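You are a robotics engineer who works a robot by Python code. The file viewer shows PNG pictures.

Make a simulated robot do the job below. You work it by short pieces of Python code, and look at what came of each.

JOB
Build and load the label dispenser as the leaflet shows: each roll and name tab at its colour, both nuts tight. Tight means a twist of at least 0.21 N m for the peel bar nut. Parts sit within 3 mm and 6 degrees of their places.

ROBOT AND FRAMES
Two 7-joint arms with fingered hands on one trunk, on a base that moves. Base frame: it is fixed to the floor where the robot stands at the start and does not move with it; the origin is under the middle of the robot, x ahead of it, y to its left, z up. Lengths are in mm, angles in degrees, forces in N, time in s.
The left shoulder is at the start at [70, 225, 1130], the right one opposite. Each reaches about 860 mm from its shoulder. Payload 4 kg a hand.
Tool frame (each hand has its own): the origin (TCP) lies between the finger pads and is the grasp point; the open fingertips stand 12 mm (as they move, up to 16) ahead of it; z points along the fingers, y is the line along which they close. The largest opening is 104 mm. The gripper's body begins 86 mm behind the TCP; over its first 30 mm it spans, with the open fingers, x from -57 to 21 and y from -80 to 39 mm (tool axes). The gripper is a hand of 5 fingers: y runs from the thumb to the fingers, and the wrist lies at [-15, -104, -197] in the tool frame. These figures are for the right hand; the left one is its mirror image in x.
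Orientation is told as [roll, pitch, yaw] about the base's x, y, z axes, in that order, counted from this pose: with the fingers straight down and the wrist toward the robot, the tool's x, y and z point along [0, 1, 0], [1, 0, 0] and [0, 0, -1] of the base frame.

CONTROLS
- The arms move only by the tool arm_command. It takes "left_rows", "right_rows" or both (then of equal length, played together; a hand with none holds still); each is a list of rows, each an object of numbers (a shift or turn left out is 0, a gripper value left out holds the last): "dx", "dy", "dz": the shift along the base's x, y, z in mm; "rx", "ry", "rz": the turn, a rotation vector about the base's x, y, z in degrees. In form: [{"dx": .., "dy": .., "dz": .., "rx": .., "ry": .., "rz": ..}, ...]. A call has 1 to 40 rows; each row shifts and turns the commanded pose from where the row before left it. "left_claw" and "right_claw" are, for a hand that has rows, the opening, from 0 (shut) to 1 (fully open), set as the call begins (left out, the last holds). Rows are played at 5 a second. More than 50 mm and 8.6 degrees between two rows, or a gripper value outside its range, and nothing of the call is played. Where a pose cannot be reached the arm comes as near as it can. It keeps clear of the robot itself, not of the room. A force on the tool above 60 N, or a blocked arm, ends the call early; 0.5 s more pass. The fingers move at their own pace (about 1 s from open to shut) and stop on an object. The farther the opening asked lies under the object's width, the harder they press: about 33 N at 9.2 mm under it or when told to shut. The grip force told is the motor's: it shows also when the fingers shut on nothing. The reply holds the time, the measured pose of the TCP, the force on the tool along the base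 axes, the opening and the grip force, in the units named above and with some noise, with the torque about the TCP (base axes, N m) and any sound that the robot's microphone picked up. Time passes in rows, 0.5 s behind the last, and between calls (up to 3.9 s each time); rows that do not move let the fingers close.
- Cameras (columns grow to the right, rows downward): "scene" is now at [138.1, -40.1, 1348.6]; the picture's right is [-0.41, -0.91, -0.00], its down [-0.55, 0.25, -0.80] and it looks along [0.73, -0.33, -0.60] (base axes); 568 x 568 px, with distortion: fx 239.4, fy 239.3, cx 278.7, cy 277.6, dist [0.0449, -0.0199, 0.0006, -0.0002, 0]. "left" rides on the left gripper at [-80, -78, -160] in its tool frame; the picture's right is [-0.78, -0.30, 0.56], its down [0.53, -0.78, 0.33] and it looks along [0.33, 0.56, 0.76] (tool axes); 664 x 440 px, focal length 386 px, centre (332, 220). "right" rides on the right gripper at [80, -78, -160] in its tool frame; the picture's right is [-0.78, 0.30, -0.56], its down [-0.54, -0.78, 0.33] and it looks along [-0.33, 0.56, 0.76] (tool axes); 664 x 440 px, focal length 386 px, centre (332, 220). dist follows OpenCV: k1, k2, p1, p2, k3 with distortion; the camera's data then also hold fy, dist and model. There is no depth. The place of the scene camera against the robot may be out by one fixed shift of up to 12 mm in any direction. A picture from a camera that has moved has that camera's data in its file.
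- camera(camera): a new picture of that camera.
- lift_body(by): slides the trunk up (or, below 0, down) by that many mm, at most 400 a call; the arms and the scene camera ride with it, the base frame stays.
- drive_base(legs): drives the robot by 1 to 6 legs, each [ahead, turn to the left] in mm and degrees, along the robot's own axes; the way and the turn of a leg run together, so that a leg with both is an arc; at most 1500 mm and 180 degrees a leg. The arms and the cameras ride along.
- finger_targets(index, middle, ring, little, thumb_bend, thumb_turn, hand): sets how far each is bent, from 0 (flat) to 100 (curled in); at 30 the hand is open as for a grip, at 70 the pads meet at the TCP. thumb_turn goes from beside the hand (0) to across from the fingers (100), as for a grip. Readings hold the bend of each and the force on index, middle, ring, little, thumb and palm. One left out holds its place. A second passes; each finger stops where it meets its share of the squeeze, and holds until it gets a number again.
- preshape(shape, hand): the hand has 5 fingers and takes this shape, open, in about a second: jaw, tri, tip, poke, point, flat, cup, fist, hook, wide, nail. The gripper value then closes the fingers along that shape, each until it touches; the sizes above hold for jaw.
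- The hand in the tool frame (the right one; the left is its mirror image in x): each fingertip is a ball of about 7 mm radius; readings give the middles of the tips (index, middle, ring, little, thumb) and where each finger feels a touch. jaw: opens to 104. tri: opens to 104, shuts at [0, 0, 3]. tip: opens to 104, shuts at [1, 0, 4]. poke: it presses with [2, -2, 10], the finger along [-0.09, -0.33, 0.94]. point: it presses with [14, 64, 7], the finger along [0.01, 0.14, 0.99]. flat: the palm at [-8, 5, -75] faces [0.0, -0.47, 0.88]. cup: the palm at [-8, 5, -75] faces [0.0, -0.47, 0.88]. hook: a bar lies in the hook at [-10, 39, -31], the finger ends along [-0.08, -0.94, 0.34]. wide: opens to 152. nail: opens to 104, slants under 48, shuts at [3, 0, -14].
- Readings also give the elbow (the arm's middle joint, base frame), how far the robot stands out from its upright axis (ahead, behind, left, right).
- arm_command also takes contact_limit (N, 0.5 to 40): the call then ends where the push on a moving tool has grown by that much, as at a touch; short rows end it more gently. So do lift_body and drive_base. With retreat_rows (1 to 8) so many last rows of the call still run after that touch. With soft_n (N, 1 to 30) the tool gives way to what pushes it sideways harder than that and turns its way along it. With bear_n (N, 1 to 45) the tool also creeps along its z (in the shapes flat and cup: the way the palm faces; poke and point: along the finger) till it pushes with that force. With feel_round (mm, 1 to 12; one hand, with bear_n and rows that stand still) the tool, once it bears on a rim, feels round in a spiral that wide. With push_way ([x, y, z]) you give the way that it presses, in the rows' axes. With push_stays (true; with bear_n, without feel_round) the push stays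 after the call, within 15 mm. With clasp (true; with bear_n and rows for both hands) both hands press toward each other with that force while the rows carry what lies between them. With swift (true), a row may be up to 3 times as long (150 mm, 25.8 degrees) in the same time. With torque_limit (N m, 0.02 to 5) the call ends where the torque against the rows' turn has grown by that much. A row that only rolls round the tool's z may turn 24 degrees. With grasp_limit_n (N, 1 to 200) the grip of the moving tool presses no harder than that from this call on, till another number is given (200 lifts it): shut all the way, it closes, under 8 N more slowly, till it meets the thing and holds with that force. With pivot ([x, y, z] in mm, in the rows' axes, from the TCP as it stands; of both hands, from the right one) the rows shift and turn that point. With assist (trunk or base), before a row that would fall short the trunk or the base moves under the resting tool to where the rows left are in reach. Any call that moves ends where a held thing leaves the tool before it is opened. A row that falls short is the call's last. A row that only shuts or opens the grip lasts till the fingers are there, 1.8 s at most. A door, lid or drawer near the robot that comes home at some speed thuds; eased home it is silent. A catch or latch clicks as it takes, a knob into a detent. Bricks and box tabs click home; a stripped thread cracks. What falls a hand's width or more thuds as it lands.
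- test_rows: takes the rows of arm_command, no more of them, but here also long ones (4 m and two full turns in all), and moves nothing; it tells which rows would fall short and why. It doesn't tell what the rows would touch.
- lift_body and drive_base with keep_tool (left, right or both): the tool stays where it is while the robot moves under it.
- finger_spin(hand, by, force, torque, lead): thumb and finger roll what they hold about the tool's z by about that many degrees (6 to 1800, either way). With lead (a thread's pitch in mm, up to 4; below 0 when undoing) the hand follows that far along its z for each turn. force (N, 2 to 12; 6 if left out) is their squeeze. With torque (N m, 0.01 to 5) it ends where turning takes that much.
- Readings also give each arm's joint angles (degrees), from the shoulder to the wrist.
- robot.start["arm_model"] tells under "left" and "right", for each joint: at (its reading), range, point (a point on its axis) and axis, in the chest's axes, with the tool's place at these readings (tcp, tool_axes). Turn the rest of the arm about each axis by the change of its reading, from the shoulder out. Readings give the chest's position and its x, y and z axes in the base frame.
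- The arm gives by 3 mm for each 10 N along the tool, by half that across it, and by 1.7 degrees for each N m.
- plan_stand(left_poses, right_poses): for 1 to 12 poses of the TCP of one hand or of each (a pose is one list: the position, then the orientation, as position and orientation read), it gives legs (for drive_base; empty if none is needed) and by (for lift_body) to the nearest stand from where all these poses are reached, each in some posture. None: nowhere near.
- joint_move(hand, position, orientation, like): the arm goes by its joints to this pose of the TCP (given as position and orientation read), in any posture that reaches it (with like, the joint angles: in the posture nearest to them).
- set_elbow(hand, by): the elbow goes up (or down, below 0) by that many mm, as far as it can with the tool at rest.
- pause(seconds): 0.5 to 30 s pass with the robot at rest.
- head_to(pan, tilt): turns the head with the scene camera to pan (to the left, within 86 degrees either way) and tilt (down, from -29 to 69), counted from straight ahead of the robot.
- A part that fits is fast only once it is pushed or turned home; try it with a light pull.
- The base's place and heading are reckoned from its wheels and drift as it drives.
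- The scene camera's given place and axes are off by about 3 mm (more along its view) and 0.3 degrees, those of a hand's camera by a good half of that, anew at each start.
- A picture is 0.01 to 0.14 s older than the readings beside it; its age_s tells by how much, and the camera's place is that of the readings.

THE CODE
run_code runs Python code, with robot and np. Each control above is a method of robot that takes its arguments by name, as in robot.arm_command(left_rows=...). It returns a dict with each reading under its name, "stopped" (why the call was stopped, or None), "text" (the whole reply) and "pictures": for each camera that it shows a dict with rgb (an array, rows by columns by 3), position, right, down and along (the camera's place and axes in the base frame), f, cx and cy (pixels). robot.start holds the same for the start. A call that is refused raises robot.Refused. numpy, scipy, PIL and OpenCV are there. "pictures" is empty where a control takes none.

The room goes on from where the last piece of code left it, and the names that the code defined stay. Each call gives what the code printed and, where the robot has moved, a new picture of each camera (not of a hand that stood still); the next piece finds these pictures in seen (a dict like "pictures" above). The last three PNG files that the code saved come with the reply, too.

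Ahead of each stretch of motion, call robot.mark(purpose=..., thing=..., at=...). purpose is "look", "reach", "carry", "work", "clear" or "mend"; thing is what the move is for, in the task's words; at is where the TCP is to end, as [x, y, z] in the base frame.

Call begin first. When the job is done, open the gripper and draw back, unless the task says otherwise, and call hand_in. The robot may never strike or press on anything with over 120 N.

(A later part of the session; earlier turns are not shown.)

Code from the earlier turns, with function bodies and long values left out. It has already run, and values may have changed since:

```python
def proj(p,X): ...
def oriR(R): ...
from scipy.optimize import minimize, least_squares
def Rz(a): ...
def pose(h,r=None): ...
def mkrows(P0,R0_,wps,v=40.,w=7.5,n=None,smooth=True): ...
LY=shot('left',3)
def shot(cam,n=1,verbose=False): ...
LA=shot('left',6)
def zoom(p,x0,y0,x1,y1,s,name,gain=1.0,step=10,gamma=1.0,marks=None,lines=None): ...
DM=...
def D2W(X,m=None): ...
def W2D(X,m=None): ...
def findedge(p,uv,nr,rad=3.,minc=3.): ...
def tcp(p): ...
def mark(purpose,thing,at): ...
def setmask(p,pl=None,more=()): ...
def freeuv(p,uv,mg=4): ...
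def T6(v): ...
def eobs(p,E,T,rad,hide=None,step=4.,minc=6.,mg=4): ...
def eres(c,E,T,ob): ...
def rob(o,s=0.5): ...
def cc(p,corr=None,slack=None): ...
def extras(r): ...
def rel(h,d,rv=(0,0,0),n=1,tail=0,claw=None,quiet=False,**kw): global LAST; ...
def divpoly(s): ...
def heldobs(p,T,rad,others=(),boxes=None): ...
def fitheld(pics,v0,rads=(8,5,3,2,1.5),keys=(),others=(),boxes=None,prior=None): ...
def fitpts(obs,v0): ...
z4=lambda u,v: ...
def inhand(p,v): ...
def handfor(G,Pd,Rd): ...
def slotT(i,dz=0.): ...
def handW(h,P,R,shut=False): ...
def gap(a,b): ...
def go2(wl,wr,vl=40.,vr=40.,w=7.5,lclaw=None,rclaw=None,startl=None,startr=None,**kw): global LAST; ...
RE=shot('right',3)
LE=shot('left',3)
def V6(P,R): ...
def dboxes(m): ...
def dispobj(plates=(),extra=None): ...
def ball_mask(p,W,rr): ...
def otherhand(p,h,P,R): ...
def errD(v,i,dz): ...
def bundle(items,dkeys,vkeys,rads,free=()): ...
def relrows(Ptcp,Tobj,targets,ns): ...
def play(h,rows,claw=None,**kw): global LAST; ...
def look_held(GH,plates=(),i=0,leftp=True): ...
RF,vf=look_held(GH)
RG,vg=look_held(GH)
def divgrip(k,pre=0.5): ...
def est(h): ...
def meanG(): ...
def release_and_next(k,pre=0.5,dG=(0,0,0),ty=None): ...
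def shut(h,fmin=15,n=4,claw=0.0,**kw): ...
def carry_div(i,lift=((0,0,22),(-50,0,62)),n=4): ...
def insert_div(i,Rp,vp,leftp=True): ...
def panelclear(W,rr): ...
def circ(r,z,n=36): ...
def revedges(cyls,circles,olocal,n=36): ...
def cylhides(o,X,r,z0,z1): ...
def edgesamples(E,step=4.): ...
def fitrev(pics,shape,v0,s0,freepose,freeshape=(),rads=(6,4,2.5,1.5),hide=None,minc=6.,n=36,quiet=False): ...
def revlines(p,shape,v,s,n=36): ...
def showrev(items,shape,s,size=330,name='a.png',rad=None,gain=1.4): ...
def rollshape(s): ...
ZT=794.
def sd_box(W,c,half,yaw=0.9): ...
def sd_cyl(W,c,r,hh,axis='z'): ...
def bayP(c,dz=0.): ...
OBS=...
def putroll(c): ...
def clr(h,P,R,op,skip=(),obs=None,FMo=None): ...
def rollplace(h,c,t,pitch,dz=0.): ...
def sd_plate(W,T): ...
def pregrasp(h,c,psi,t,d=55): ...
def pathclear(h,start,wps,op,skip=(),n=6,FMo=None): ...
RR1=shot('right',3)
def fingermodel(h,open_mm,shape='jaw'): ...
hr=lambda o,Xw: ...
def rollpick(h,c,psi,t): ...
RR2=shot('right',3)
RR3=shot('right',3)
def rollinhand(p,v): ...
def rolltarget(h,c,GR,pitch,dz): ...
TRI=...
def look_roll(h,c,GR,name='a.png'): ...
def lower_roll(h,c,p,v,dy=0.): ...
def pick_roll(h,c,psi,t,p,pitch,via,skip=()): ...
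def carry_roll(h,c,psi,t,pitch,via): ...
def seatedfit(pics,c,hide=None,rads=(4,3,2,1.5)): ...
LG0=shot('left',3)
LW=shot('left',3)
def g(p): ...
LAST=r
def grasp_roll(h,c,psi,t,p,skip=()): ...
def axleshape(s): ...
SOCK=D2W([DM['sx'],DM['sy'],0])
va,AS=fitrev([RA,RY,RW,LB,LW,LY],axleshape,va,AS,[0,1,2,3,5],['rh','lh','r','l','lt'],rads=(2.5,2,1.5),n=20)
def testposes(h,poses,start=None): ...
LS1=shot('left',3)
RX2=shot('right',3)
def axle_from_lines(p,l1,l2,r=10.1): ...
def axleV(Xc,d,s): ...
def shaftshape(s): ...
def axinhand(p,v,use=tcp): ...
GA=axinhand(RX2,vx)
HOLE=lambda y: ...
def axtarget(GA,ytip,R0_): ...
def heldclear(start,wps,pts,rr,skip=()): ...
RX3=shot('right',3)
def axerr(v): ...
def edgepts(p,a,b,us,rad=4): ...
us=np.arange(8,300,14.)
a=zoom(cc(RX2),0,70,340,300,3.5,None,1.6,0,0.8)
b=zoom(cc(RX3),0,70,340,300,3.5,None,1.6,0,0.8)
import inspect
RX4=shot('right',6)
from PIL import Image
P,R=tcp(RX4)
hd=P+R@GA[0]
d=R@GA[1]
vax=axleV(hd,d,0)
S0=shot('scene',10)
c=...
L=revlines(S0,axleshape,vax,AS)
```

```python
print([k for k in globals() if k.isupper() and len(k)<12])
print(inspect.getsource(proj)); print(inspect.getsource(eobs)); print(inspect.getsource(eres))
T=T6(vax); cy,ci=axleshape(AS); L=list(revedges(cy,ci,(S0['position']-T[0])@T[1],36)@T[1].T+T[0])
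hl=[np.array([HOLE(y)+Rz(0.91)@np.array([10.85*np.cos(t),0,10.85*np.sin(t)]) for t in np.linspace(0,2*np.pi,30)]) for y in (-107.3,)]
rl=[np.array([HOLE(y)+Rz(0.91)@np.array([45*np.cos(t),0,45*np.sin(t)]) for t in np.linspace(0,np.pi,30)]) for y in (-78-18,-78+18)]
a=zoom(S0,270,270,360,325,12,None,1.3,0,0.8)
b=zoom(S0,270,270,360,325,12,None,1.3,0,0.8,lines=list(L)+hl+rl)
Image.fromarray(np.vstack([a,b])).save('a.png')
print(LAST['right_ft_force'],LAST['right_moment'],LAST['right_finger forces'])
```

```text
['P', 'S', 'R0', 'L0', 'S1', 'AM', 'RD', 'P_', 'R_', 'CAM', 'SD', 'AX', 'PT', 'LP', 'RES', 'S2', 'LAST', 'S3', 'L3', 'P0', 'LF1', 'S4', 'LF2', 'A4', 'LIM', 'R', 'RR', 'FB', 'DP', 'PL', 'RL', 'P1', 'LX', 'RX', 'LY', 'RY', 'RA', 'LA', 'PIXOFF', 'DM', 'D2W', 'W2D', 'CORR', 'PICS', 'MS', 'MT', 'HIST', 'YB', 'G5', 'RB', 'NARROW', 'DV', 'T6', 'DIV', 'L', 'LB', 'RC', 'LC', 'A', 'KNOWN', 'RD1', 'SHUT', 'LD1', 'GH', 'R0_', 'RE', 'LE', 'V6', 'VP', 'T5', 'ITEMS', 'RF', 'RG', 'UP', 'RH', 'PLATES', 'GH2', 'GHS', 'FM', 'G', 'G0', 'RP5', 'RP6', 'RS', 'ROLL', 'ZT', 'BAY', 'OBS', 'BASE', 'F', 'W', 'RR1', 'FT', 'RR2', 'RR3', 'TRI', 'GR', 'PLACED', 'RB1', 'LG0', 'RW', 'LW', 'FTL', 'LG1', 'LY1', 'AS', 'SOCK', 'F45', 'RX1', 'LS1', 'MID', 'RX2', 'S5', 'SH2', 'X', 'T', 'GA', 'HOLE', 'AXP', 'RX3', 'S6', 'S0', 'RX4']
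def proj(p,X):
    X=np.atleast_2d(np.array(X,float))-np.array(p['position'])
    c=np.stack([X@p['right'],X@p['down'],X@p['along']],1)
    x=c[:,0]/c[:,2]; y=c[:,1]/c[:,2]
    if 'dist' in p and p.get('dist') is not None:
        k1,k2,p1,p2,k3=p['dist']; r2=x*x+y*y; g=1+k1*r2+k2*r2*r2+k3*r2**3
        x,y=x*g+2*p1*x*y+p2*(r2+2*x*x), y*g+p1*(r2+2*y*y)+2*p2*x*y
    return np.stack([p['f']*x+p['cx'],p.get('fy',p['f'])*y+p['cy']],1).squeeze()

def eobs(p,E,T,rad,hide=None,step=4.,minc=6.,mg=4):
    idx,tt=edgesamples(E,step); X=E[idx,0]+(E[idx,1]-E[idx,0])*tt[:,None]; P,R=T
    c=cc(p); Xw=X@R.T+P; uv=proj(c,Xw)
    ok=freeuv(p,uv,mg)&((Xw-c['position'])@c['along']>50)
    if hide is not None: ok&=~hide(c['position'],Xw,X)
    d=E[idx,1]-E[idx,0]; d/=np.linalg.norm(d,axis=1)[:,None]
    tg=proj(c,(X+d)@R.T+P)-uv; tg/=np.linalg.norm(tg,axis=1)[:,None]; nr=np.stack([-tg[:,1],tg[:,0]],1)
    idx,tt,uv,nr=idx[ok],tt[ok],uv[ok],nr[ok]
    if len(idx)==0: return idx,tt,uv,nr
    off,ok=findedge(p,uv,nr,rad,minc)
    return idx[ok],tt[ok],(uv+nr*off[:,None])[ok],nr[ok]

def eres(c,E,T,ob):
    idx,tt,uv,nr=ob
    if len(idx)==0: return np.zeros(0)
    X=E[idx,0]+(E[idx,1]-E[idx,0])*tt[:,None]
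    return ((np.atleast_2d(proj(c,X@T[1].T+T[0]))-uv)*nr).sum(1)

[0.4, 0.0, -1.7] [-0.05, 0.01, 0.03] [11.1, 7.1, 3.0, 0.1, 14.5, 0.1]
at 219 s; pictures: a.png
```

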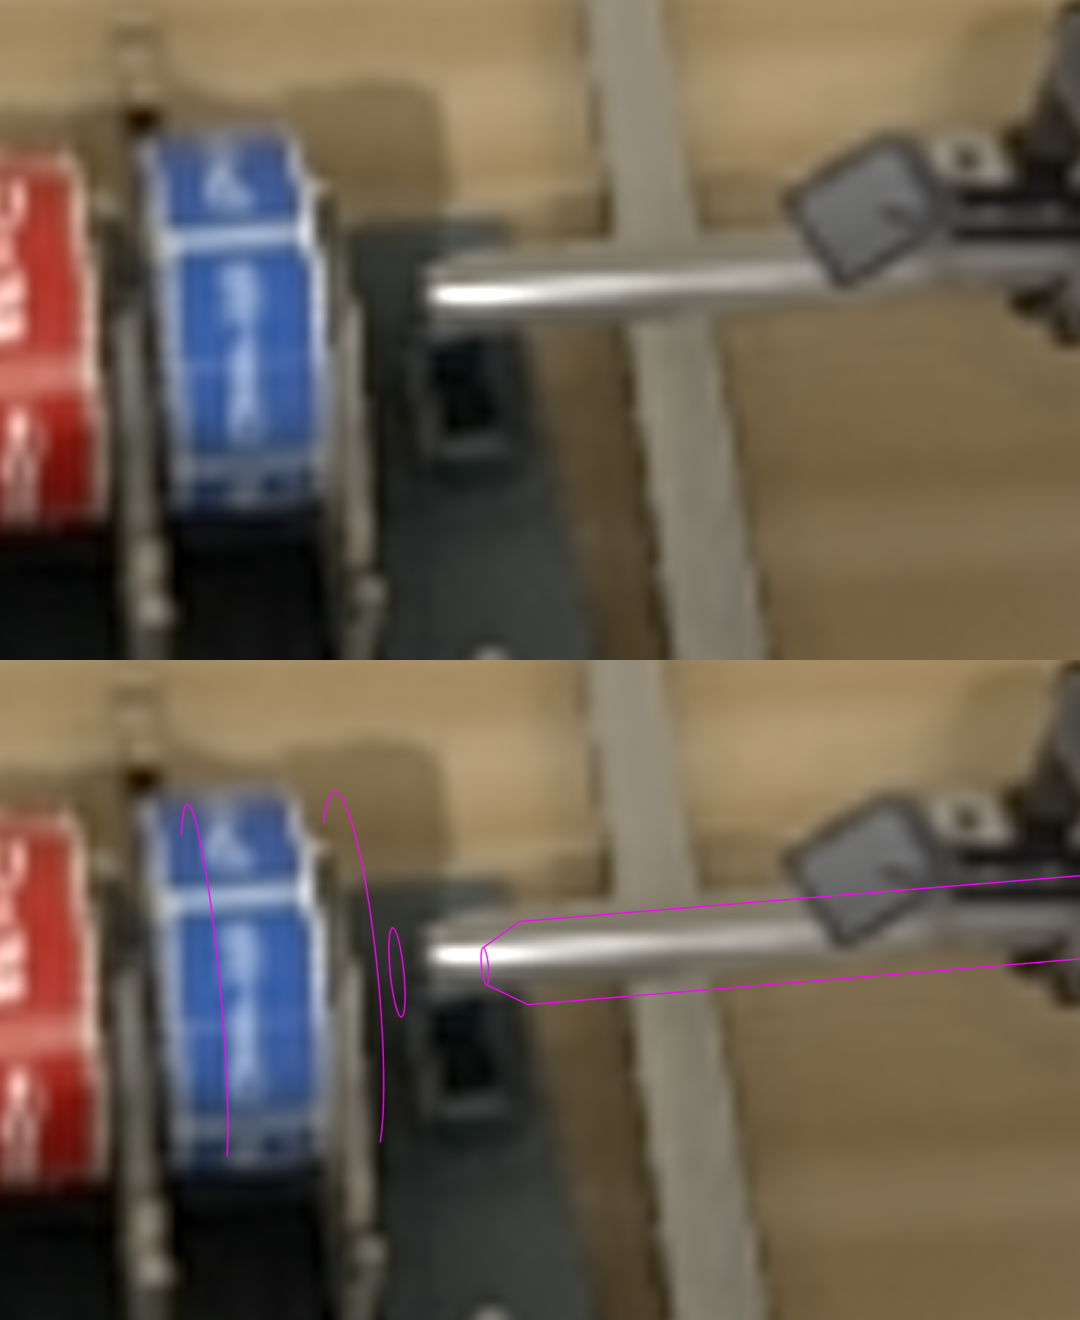

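```python
UY=Rz(DM['yaw'])@np.array([0,1.,0])
P,R=est('right'); print(P)
mark('work','axle',P+UY*160)
r=rel('right',UY*65,n=13,contact_limit=4.0)
RX5=shot('right',4); S7=shot('scene',6)
print(W2D(tcp(RX5)[0]))
zoom(S7,220,260,380,350,7,'a.png',1.3,0,0.8);
```

```text
[ 587.21 -631.13  846.52]
t=222.2 stopped=None base=[111.3, -342.1, 9.4] chest=[113.9, -344.4, 1279.3]
 right: P=[586.9, -565.8, 846.5] o=[-2.6, -0.5, -9.5] F=[-0.4, 0.4, -2.4] M=[-0.08, -0.02, 0.04] w=2.3 gf=33.5 ff=[10.4, 7.1, 3.2, 0.1, 14.3, 0.0] q=[0.2, 46.6, -29.3, 120.2, 5.5, -75.8, 62.5]
   right_touch : [[8.8, 11.9, -17.5], [-9.8, 13.6, -15.9], [-29.9, 3.8, -39.6], None, [1.7, -5.8, -20.0]]
[  -4.52 -227.84   38.11]
at 222 s; pictures: scene, right, a.png
```

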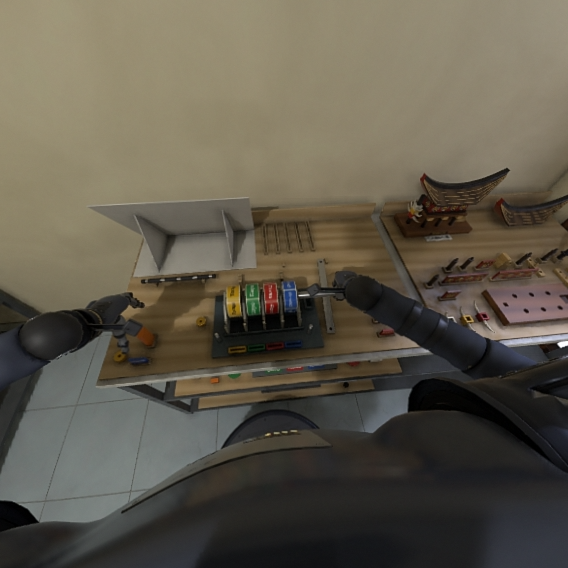

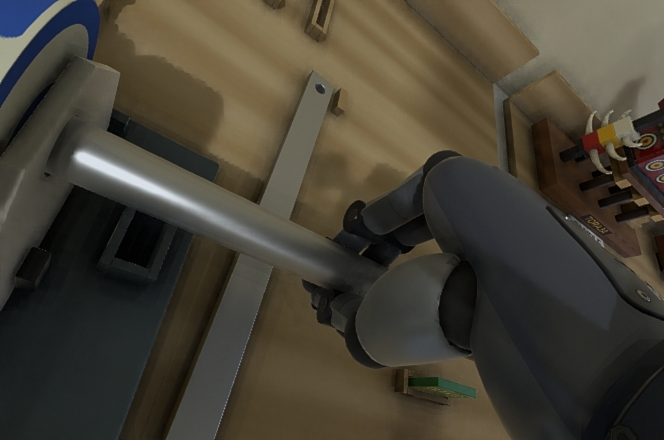

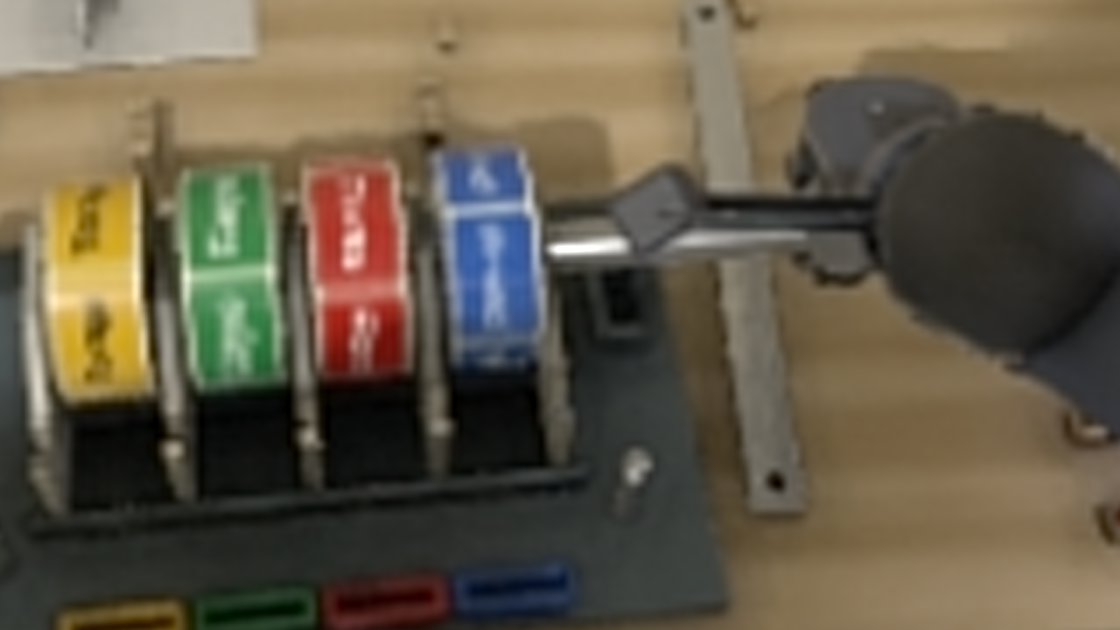

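```python
r=rel('right',UY*90,n=18,contact_limit=5.0)
RX6=shot('right',4); S8=shot('scene',6)
print(W2D(tcp(RX6)[0]))
zoom(S8,220,260,380,350,7,'a.png',1.3,0,0.8);
```

```text
t=226.3 stopped=None base=[111.3, -342.1, 9.4] chest=[114.0, -344.4, 1278.8]
 right: P=[584.2, -474.7, 846.9] o=[-2.6, -0.4, -9.6] F=[0.0, -0.1, -2.6] M=[-0.06, 0.04, 0.04] w=2.4 gf=33.0 ff=[10.2, 6.8, 3.5, 0.0, 14.2, 0.0] q=[8.1, 32.7, -38.5, 118.1, -3.6, -86.5, 62.2]
   right_touch : [[8.2, 11.3, -18.2], [-10.1, 13.8, -15.9], [-30.5, 4.7, -38.0], None, [2.7, -5.9, -19.9]]
[  -5.41 -138.23   39.52]
at 226 s; pictures: scene, right, a.png
```

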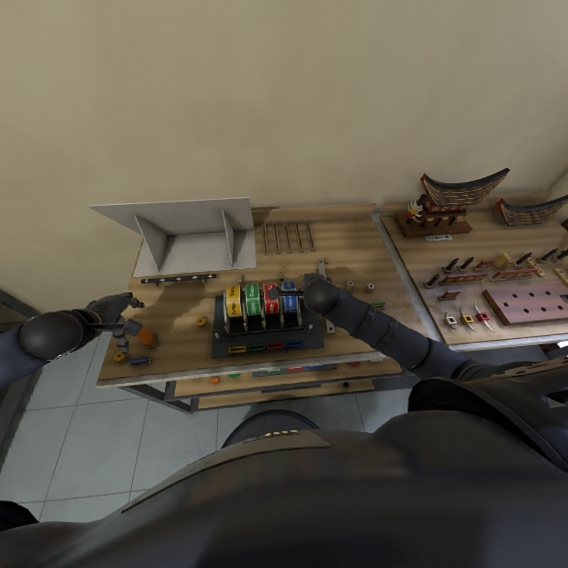

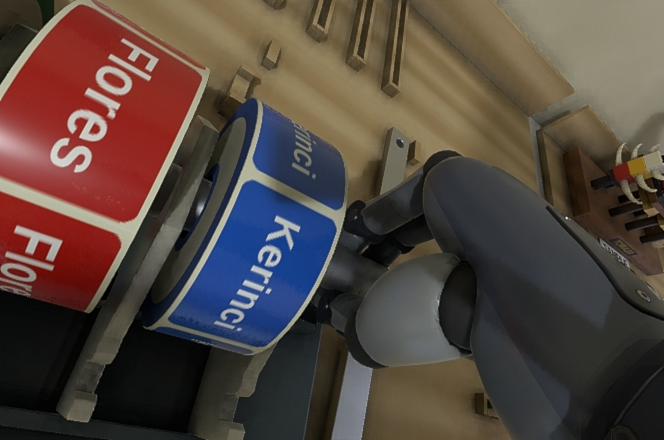

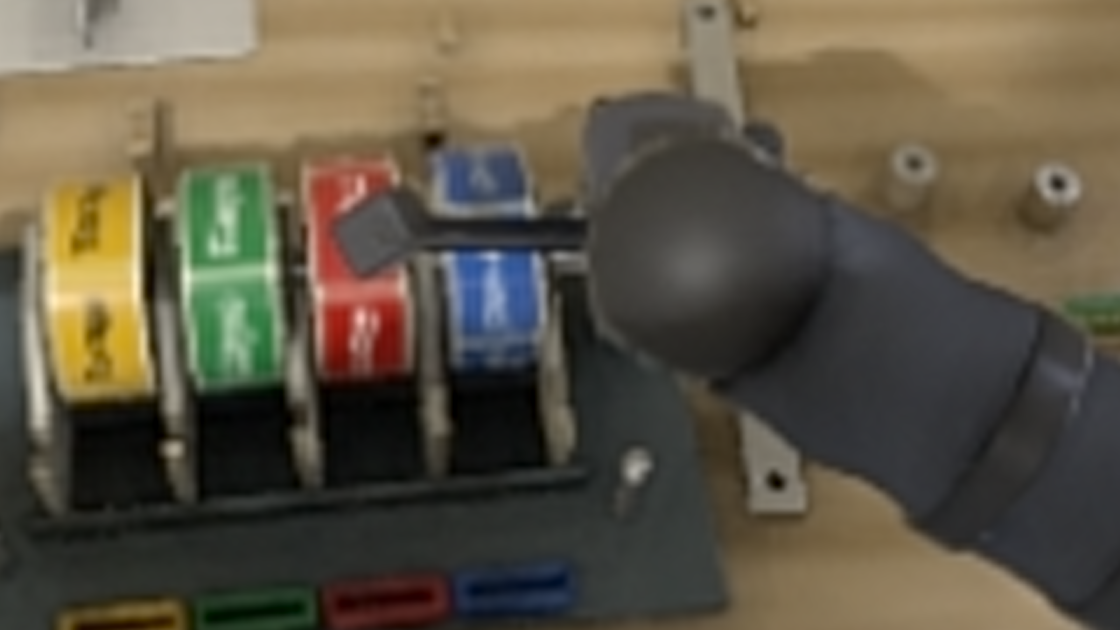

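```python
P,R=est('right'); print(P,W2D(P))
Pd=W2D(P)
A1=D2W([Pd[0],-165,53.]); A2=D2W([Pd[0],-254,53.])
mark('reach','axle head',A2)
rows=[{'dx':0.0}]*3+mkrows(P,R,[(A1,R),(A2,R)],v=[18,32])
print(robot.test_rows(right_rows=rows)['text'][:80])
r=play('right',rows,claw=0.6)
RX7=shot('right',4)
print(W2D(tcp(RX7)[0]))
```

```text
[ 584.32 -475.6   846.64] [  -5.52 -137.33   39.78]
every row is in reach
right fingertips at the last pose, as now bent (base frame
t=229.6 stopped=None base=[111.3, -342.1, 9.4] chest=[113.6, -344.7, 1279.2]
 right: P=[587.1, -590.9, 859.2] o=[-2.1, -0.3, -9.5] F=[-0.5, -0.1, 0.9] M=[0.01, 0.0, 0.02] w=61.2 gf=0.1 ff=[0.1, 0.1, 0.0, 0.0, 0.0, 0.0] q=[-2.4, 51.5, -25.1, 121.9, 10.0, -73.5, 62.2]
[  -4.93 -253.2    52.51]
at 230 s; pictures: scene, right
```

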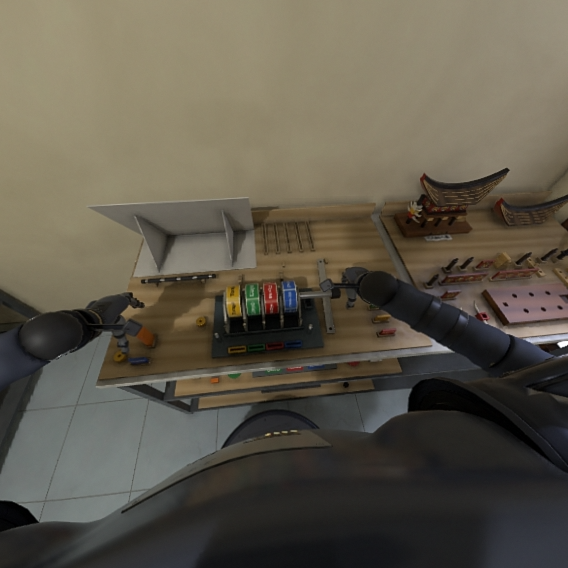

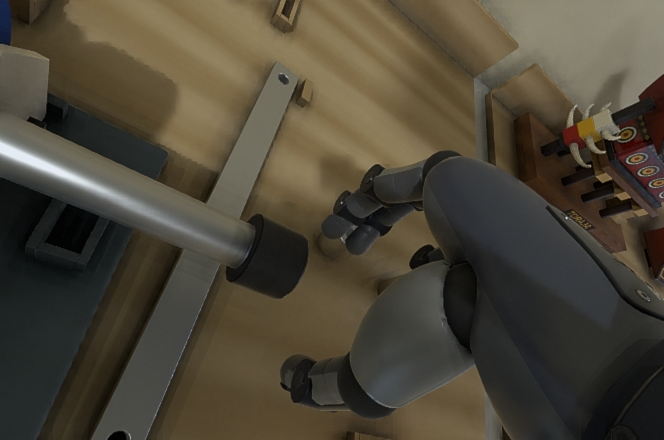

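```python
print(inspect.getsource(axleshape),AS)
setmask(RX7,TRI,[np.array([[315,150],[470,140],[470,440],[270,440],[270,345],[315,300]])]) if False else None
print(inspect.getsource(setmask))
v0=axleV(HOLE(-204),UY,0)
showrev([(RX7,v0)],axleshape,AS,size=900)
```

```text
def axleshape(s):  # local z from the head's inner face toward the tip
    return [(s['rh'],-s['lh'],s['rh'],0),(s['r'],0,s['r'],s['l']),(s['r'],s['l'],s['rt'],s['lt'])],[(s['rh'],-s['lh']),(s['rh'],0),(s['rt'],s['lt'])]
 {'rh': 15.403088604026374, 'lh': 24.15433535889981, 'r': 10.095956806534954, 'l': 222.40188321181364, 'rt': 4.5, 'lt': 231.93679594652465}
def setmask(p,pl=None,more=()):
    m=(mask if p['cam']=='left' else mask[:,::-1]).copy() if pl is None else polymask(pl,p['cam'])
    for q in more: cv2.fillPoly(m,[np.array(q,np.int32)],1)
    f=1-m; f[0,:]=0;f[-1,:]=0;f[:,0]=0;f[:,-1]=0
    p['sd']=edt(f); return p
at 230 s; pictures: a.png
```

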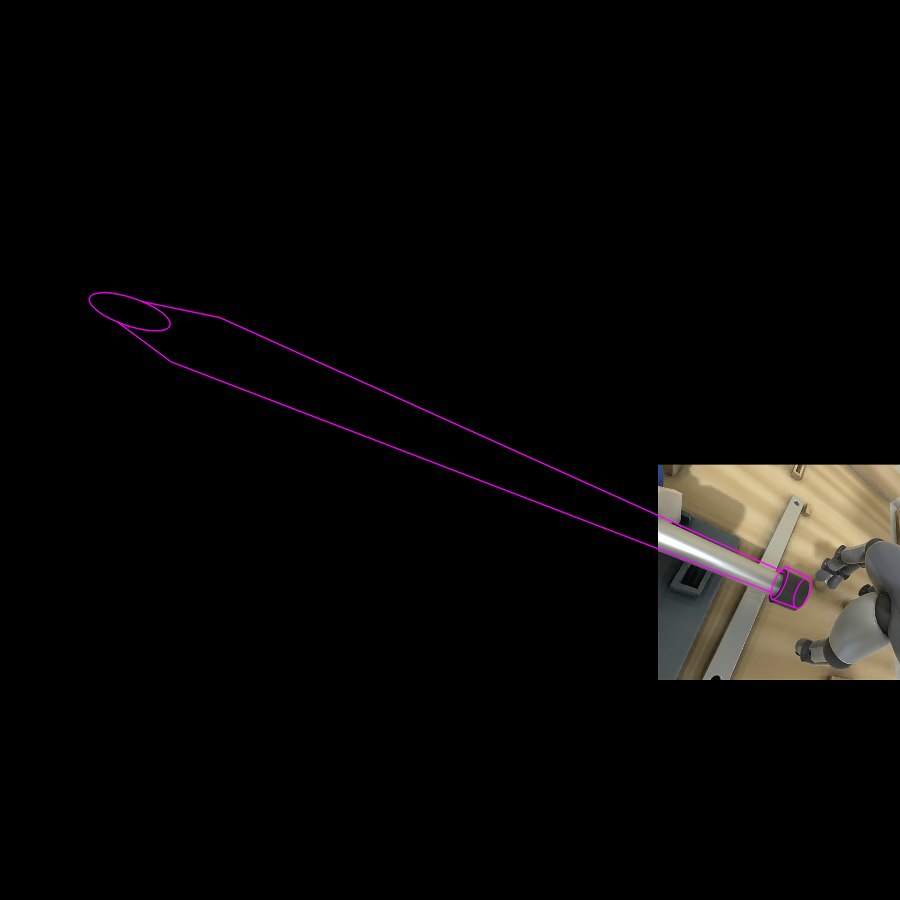

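```python
P,R=est('right'); Pd=W2D(P); print(Pd)
B1=D2W([-6,-156,53.]); B2=D2W([-6,-141,53.])
mark('work','axle',D2W([-6,-145.5,53.]))
rows=[{'dx':0.0}]*2+mkrows(P,R,[(B1,R),(B2,R)],v=[5,2.2])
print(len(rows),robot.test_rows(right_rows=rows)['text'][:30])
r=play('right',rows,claw=0.02,contact_limit=4.0)
RX8=shot('right',4); S9=shot('scene',6)
print(W2D(tcp(RX8)[0]),W2D(pose('right')[0]))
zoom(S9,210,260,370,350,7,'a.png',1.3,0,0.8);
```

```text
[  -4.76 -252.93   52.43]
29 every row is in reach
right fi
t=238.1 stopped=None base=[111.3, -342.1, 9.4] chest=[113.4, -345.0, 1278.5]
 right: P=[584.3, -481.2, 860.2] o=[-2.2, -0.4, -9.6] F=[0.3, -1.7, 0.1] M=[0.03, -0.02, -0.02] w=2.8 gf=0.0 ff=[1.5, 0.0, 0.1, 0.1, 0.0, 0.0] q=[8.3, 33.8, -37.2, 120.2, -2.0, -88.0, 61.6]
   right_touch : [[16.5, 15.4, -11.0], None, None, None, None]
[  -6.27 -144.28   51.6 ] [  -5.63 -142.93   53.34]
at 238 s; pictures: scene, right, a.png
```

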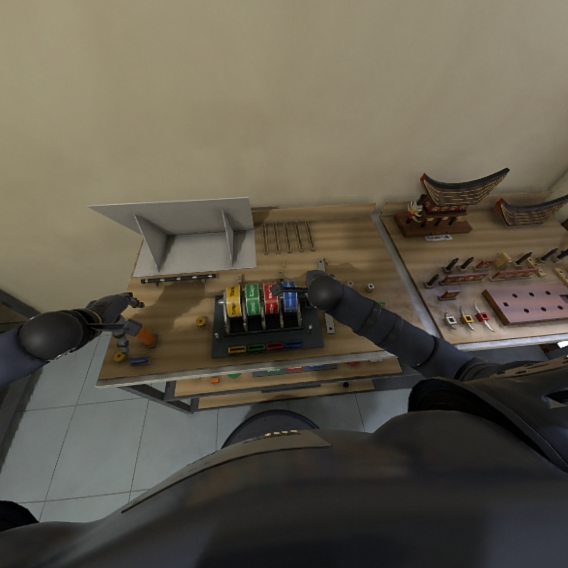

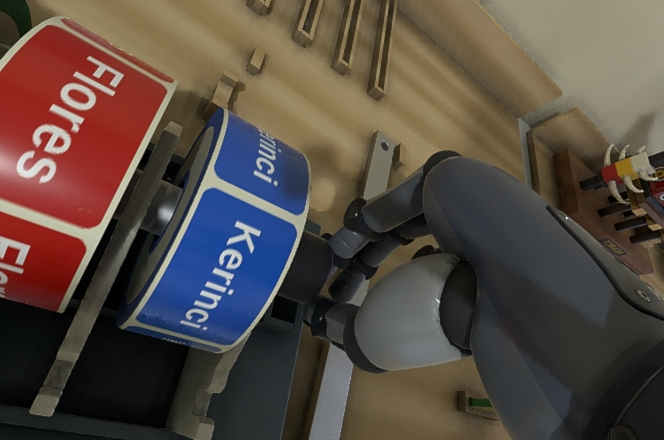

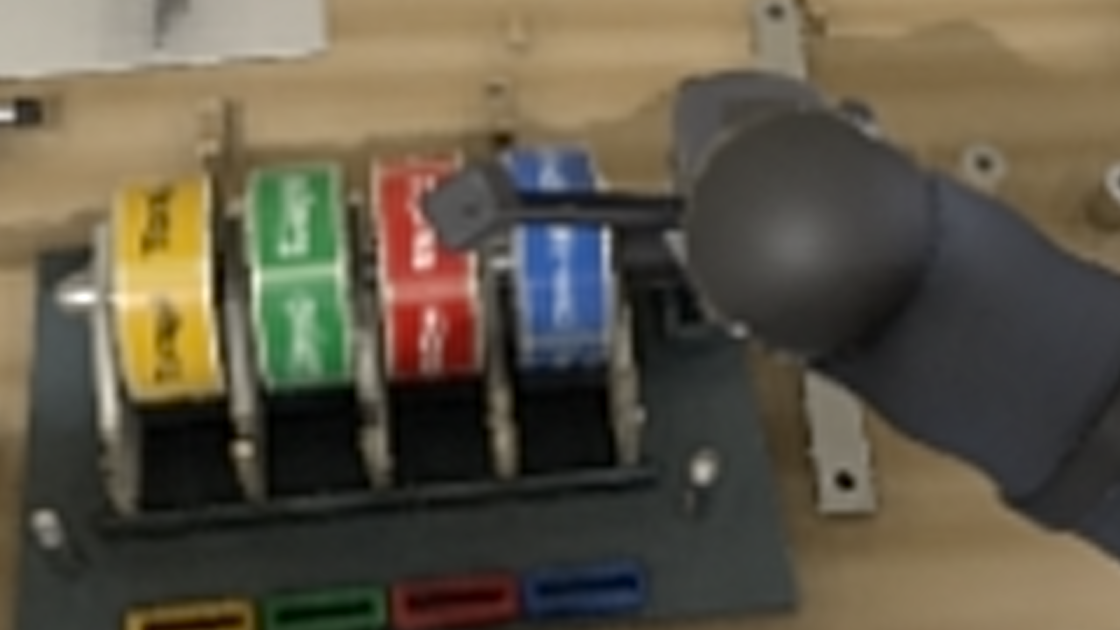

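```python
print(W2D(HOLE(0)),W2D(np.r_[SOCK[:2],807]),SOCK)
print(OBS.keys() if hasattr(OBS,'keys') else OBS)
LS2=shot('left',6)
Image.fromarray(np.clip(LS2['rgb']*1.3,0,255).astype('uint8')).resize((1328,880),Image.LANCZOS).save('l0.png')
v0=axleV(HOLE(-107.3),UY,0)
zoom(cc(RX8),100,80,400,440,3,'a.png',1.6,0,0.8,lines=revlines(RX8,axleshape,v0,AS));
```

```text
[-0.08 -0.   60.77] [   0.72 -141.29    0.14] [ 590.63 -479.46  806.86]
dict_keys(['table', 'base', 'rails', 'postL', 'postR', 'stop', 'btab', 'nutA', 'nutB', 'roller', 'bar', 'sp', 'tabs', 'lip', 'wall', 'holders', 'rib', 'pl0', 'pl1', 'pl2', 'pl3', 'pl4', 'green', 'yellow', 'red', 'blue', 'axle'])
at 238 s; pictures: l0.png, a.png
```

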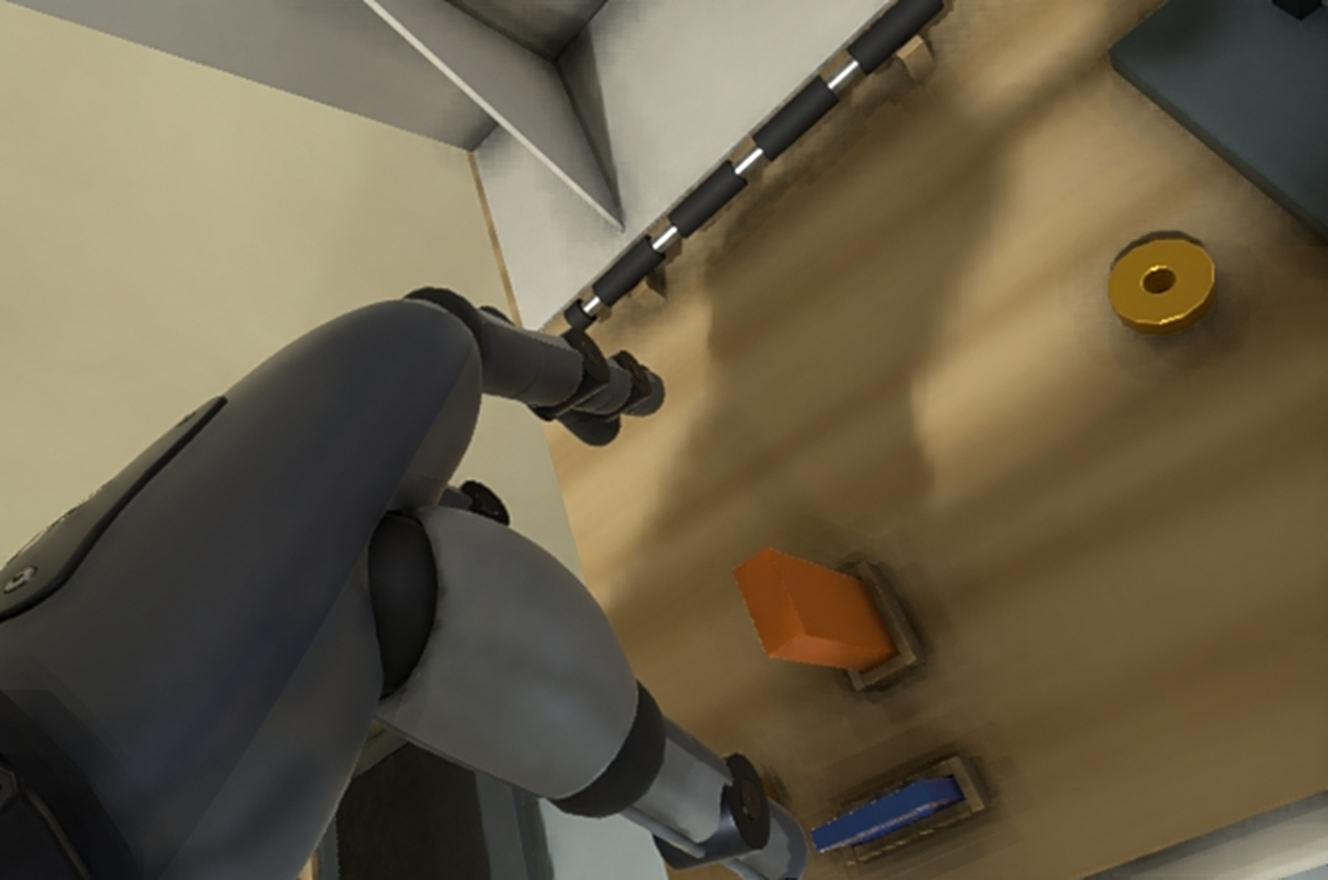

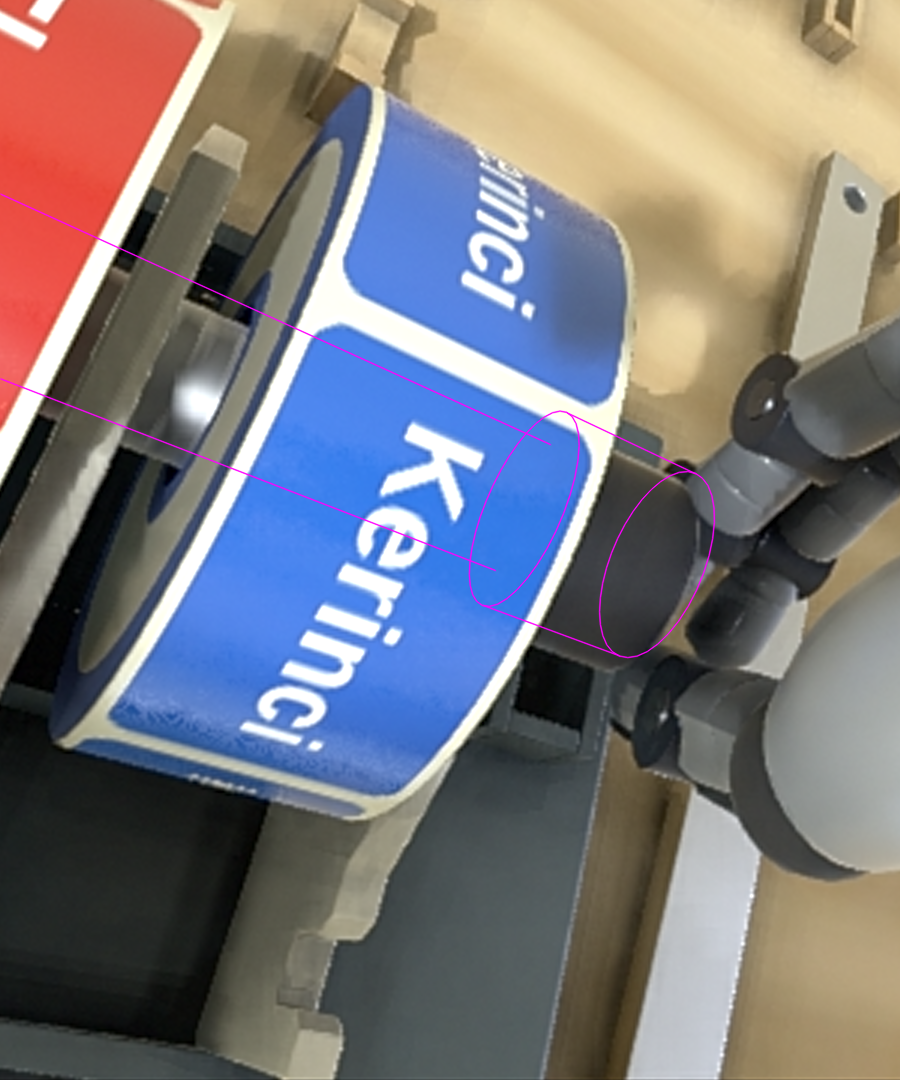

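```python
def boxE(d):
    a,b,c=d[0]/2,d[1]/2,d[2]
    V=np.array([[x,y,z] for x in(-a,a) for y in(-b,b) for z in (0,c)])
    return np.array([[V[i],V[j]] for i in range(8) for j in range(i+1,8) if bin(i^j).count('1')==1])
def boxhide(ol,X,d,zmin=None,e=0.3):
    B=np.array([[-d[0]/2+e,d[0]/2-e,-d[1]/2+e,d[1]/2-e,e,d[2]-e]])
    t0=np.zeros(len(X)); t1=np.ones(len(X)); D=X-ol
    for k in range(3):
        with np.errstate(divide='ignore',invalid='ignore'):
            a=(B[0,2*k]-ol[k])/D[:,k]; b=(B[0,2*k+1]-ol[k])/D[:,k]
        t0=np.maximum(t0,np.minimum(a,b)); t1=np.minimum(t1,np.maximum(a,b))
    h=t0<t1
    return h|(X[:,2]<zmin) if zmin is not None else h
def fitbox(pics,v0,d0,freepose,freed=(),rads=(6,4,2.5,1.5),zmin=None,hide=None,minc=6.,quiet=False):
    v=np.array(v0,float); d=np.array(d0,float); cs=[cc(p) for p in pics]; fp=list(freepose); fd=list(freed)
    for rad in rads:
        T=T6(v)
        def hd(o,Xw,X):
            h=boxhide((o-T[0])@T[1],X,d,zmin); return h|hide(o,Xw) if hide else h
        obs=[eobs(p,boxE(d),T,rad,hd,step=2.,minc=minc,mg=2.5) for p in pics]
        x0=np.r_[v[fp],d[fd]]
        def un(x):
            vv=v.copy(); vv[fp]=x[:len(fp)]; dd=d.copy(); dd[fd]=x[len(fp):]; return vv,dd
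        def res(x,parts=False):
            vv,dd=un(x); out=[eres(c,boxE(dd),T6(vv),ob) for c,ob in zip(cs,obs)]
            return out if parts else np.concatenate([rob(o,max(0.5,rad/4)) for o in out]+[(x-x0)*0.05])
        r=least_squares(res,x0,max_nfev=25); pr=res(r.x,True); v,d=un(r.x)
    sd=np.sqrt(np.diag(np.linalg.inv(r.jac.T@r.jac)))*0.5
    if not quiet: print(v,d,'sd',sd,[(len(o),float(np.median(np.abs(o)).round(2)) if len(o) else 0) for o in pr])
    return v,d
def boxlines(v,d):
    T=T6(v); return list(boxE(d)@T[1].T+T[0])
def showL(items,size=400,name='a.png',gain=1.4,pad=0.62):
    ims=[]
    for p,L in items:
        uv=proj(cc(p),np.vstack(L)); c=(uv.min(0)+uv.max(0))/2; w=max(uv.max(0)-uv.min(0))*pad+4
        im=zoom(cc(p),c[0]-w,c[1]-w,c[0]+w+1,c[1]+w+1,size/(2*w),None,gain,0,0.8,lines=L); ims.append(im[:size,:size])
    while len(ims)%3 and len(ims)>3: ims.append(np.zeros_like(ims[0]))
    Image.fromarray(np.vstack([np.hstack(ims[i:i+3]) for i in range(0,len(ims),3)])).save(name)
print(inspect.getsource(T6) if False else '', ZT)
setmask(LS2,TRI)
def inview(p,X,mg=15):
    c=cc(p); uv=np.atleast_2d(proj(c,X)); 
    if 'sd' not in p: setmask(p,TRI)
    return bool(np.all(freeuv(p,uv,mg)) and np.all((np.atleast_2d(X)-c['position'])@c['along']>30))
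HP={k:v for k,v in globals().items() if isinstance(v,dict) and v.get('cam') in('left','right') and 'rgb' in v and k[0] in 'LR' and k[:2] not in('LX',) and k!='RX'}
print(list(HP))
for nm,X in dict(stop=[513,-16,860],sp1=[650,-638,820],sp2=[635,-700,820],gt=[570,-692,825],yt=[530,-695,825],rt=[485,-695,825],nB=[560,-150,808],nA=[475,55,808],rol=[727,-65,810],bt=[457,-1,825]).items():
    print(nm,[k for k,p in HP.items() if inview(p,np.array(X,float),8)])
```

```text
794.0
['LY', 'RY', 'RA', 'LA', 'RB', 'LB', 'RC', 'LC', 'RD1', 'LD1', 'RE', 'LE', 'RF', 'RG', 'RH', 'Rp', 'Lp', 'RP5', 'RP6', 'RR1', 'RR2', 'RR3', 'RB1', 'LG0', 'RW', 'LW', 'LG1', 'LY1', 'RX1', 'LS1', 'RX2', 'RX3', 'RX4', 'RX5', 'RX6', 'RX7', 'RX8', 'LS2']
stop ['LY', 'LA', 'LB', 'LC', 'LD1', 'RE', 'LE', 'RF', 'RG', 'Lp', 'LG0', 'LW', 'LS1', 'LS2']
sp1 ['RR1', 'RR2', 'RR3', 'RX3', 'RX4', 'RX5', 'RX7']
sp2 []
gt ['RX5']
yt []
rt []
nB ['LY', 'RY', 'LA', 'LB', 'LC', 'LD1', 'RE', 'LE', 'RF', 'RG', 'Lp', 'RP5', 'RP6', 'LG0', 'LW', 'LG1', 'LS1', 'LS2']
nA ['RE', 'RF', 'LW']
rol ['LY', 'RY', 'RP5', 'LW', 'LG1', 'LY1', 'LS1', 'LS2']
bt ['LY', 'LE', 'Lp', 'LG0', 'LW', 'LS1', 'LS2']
at 238 s; pictures: none, as the robot has not moved
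```

```python
vst,dst=fitbox([LS2,LW,LG0,LA,LY,LE],[513.4,-16.2,794,0,0,0.9],[28,14,74],[0,1,5],[0,1,2],rads=(4,3,2,1.5),zmin=16)
vst2,_=fitbox([LS2],vst,dst,[0,1,5],[2],rads=(3,2,1.5),zmin=16)
showL([(p,boxlines(vst,dst)) for p in (LS2,LW,LG0,LA,LY,LE)])
def spshape(s): return [(s['r'],0,s['r'],s['h'])],[(s['r'],s['h']),(s['ri'],s['h']),(s['r'],0)]
for p in (RR1,RR2,RR3,RX4,RX5,RX7):
    print(proj(cc(p),[650,-638,824]))
showrev([(p,[650,-638,794,0,0,0]) for p in (RR1,RR2,RR3,RX4,RX5,RX7)],spshape,dict(r=10,ri=4.5,h=30),name='b.png')
```

```text
[515.63 -16.3  794.     0.     0.    -1.44] [27.48 14.5  69.51] sd [0.06 0.03 0.12 0.1  0.05 0.14] [(81, 0.24), (106, 0.46), (75, 0.73), (49, 0.32), (88, 0.29), (105, 0.4)]
[516.19 -15.76 794.     0.     0.    -1.22] [27.48 14.5  68.78] sd [0.24 0.29 0.35 0.65] [(84, 0.1)]
[ 97.57 419.35]
[268.77 429.16]
[109.03 369.64]
[330.5  205.66]
[406.22 245.91]
[366.07 237.36]
at 238 s; pictures: a.png, b.png
```

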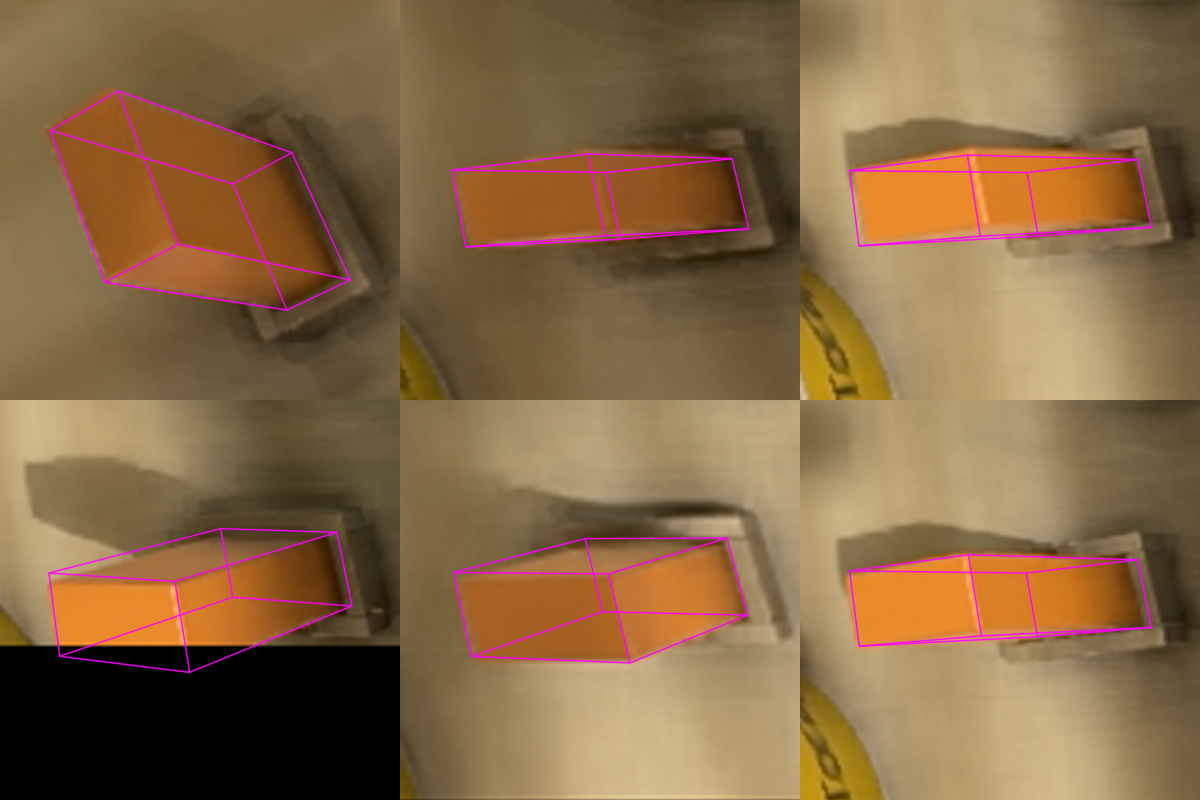

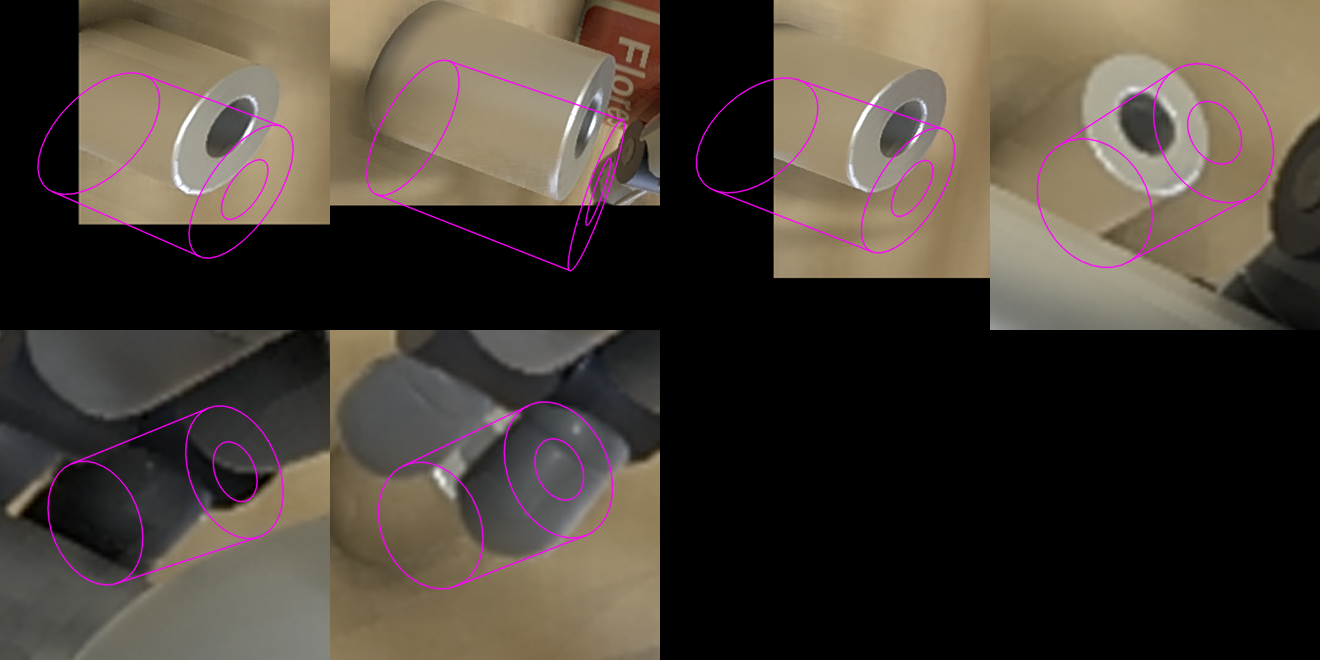

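```python
for init in ([513.4,-16.2,794,0,0,0.9,74],[515.6,-16.3,794,0,0,0.9,70]):
    v,d=fitbox([LS2,LS1,LW,LG0,LA,LY,LE,RE,RF,RG],init[:6],[28,14,init[6]],[0,1,3,4,5],[2],rads=(4,3,2,1.5),zmin=16)
vst=v;dst=d
showL([(p,boxlines(vst,dst)) for p in (LS2,LW,LG0,LA,LY,LE,RE,RF,RG)])
```

```text
[513.43 -16.16 794.     0.02   0.28   0.83] [28.   14.   74.24] sd [0.09 0.06 0.06 0.09 0.09 0.06] [(10, 0.55), (15, 0.77), (105, 0.42), (83, 1.0), (83, 0.4), (125, 0.3), (120, 0.43), (121, 0.37), (121, 0.24), (121, 0.3)]
[513.24 -16.15 794.     0.07   0.55   0.77] [28.   14.   71.95] sd [0.1  0.06 0.07 0.11 0.1  0.1 ] [(16, 1.26), (25, 1.32), (108, 0.38), (92, 1.0), (78, 0.46), (118, 0.31), (113, 0.33), (86, 0.27), (88, 0.27), (95, 0.32)]
at 238 s; pictures: a.png
```

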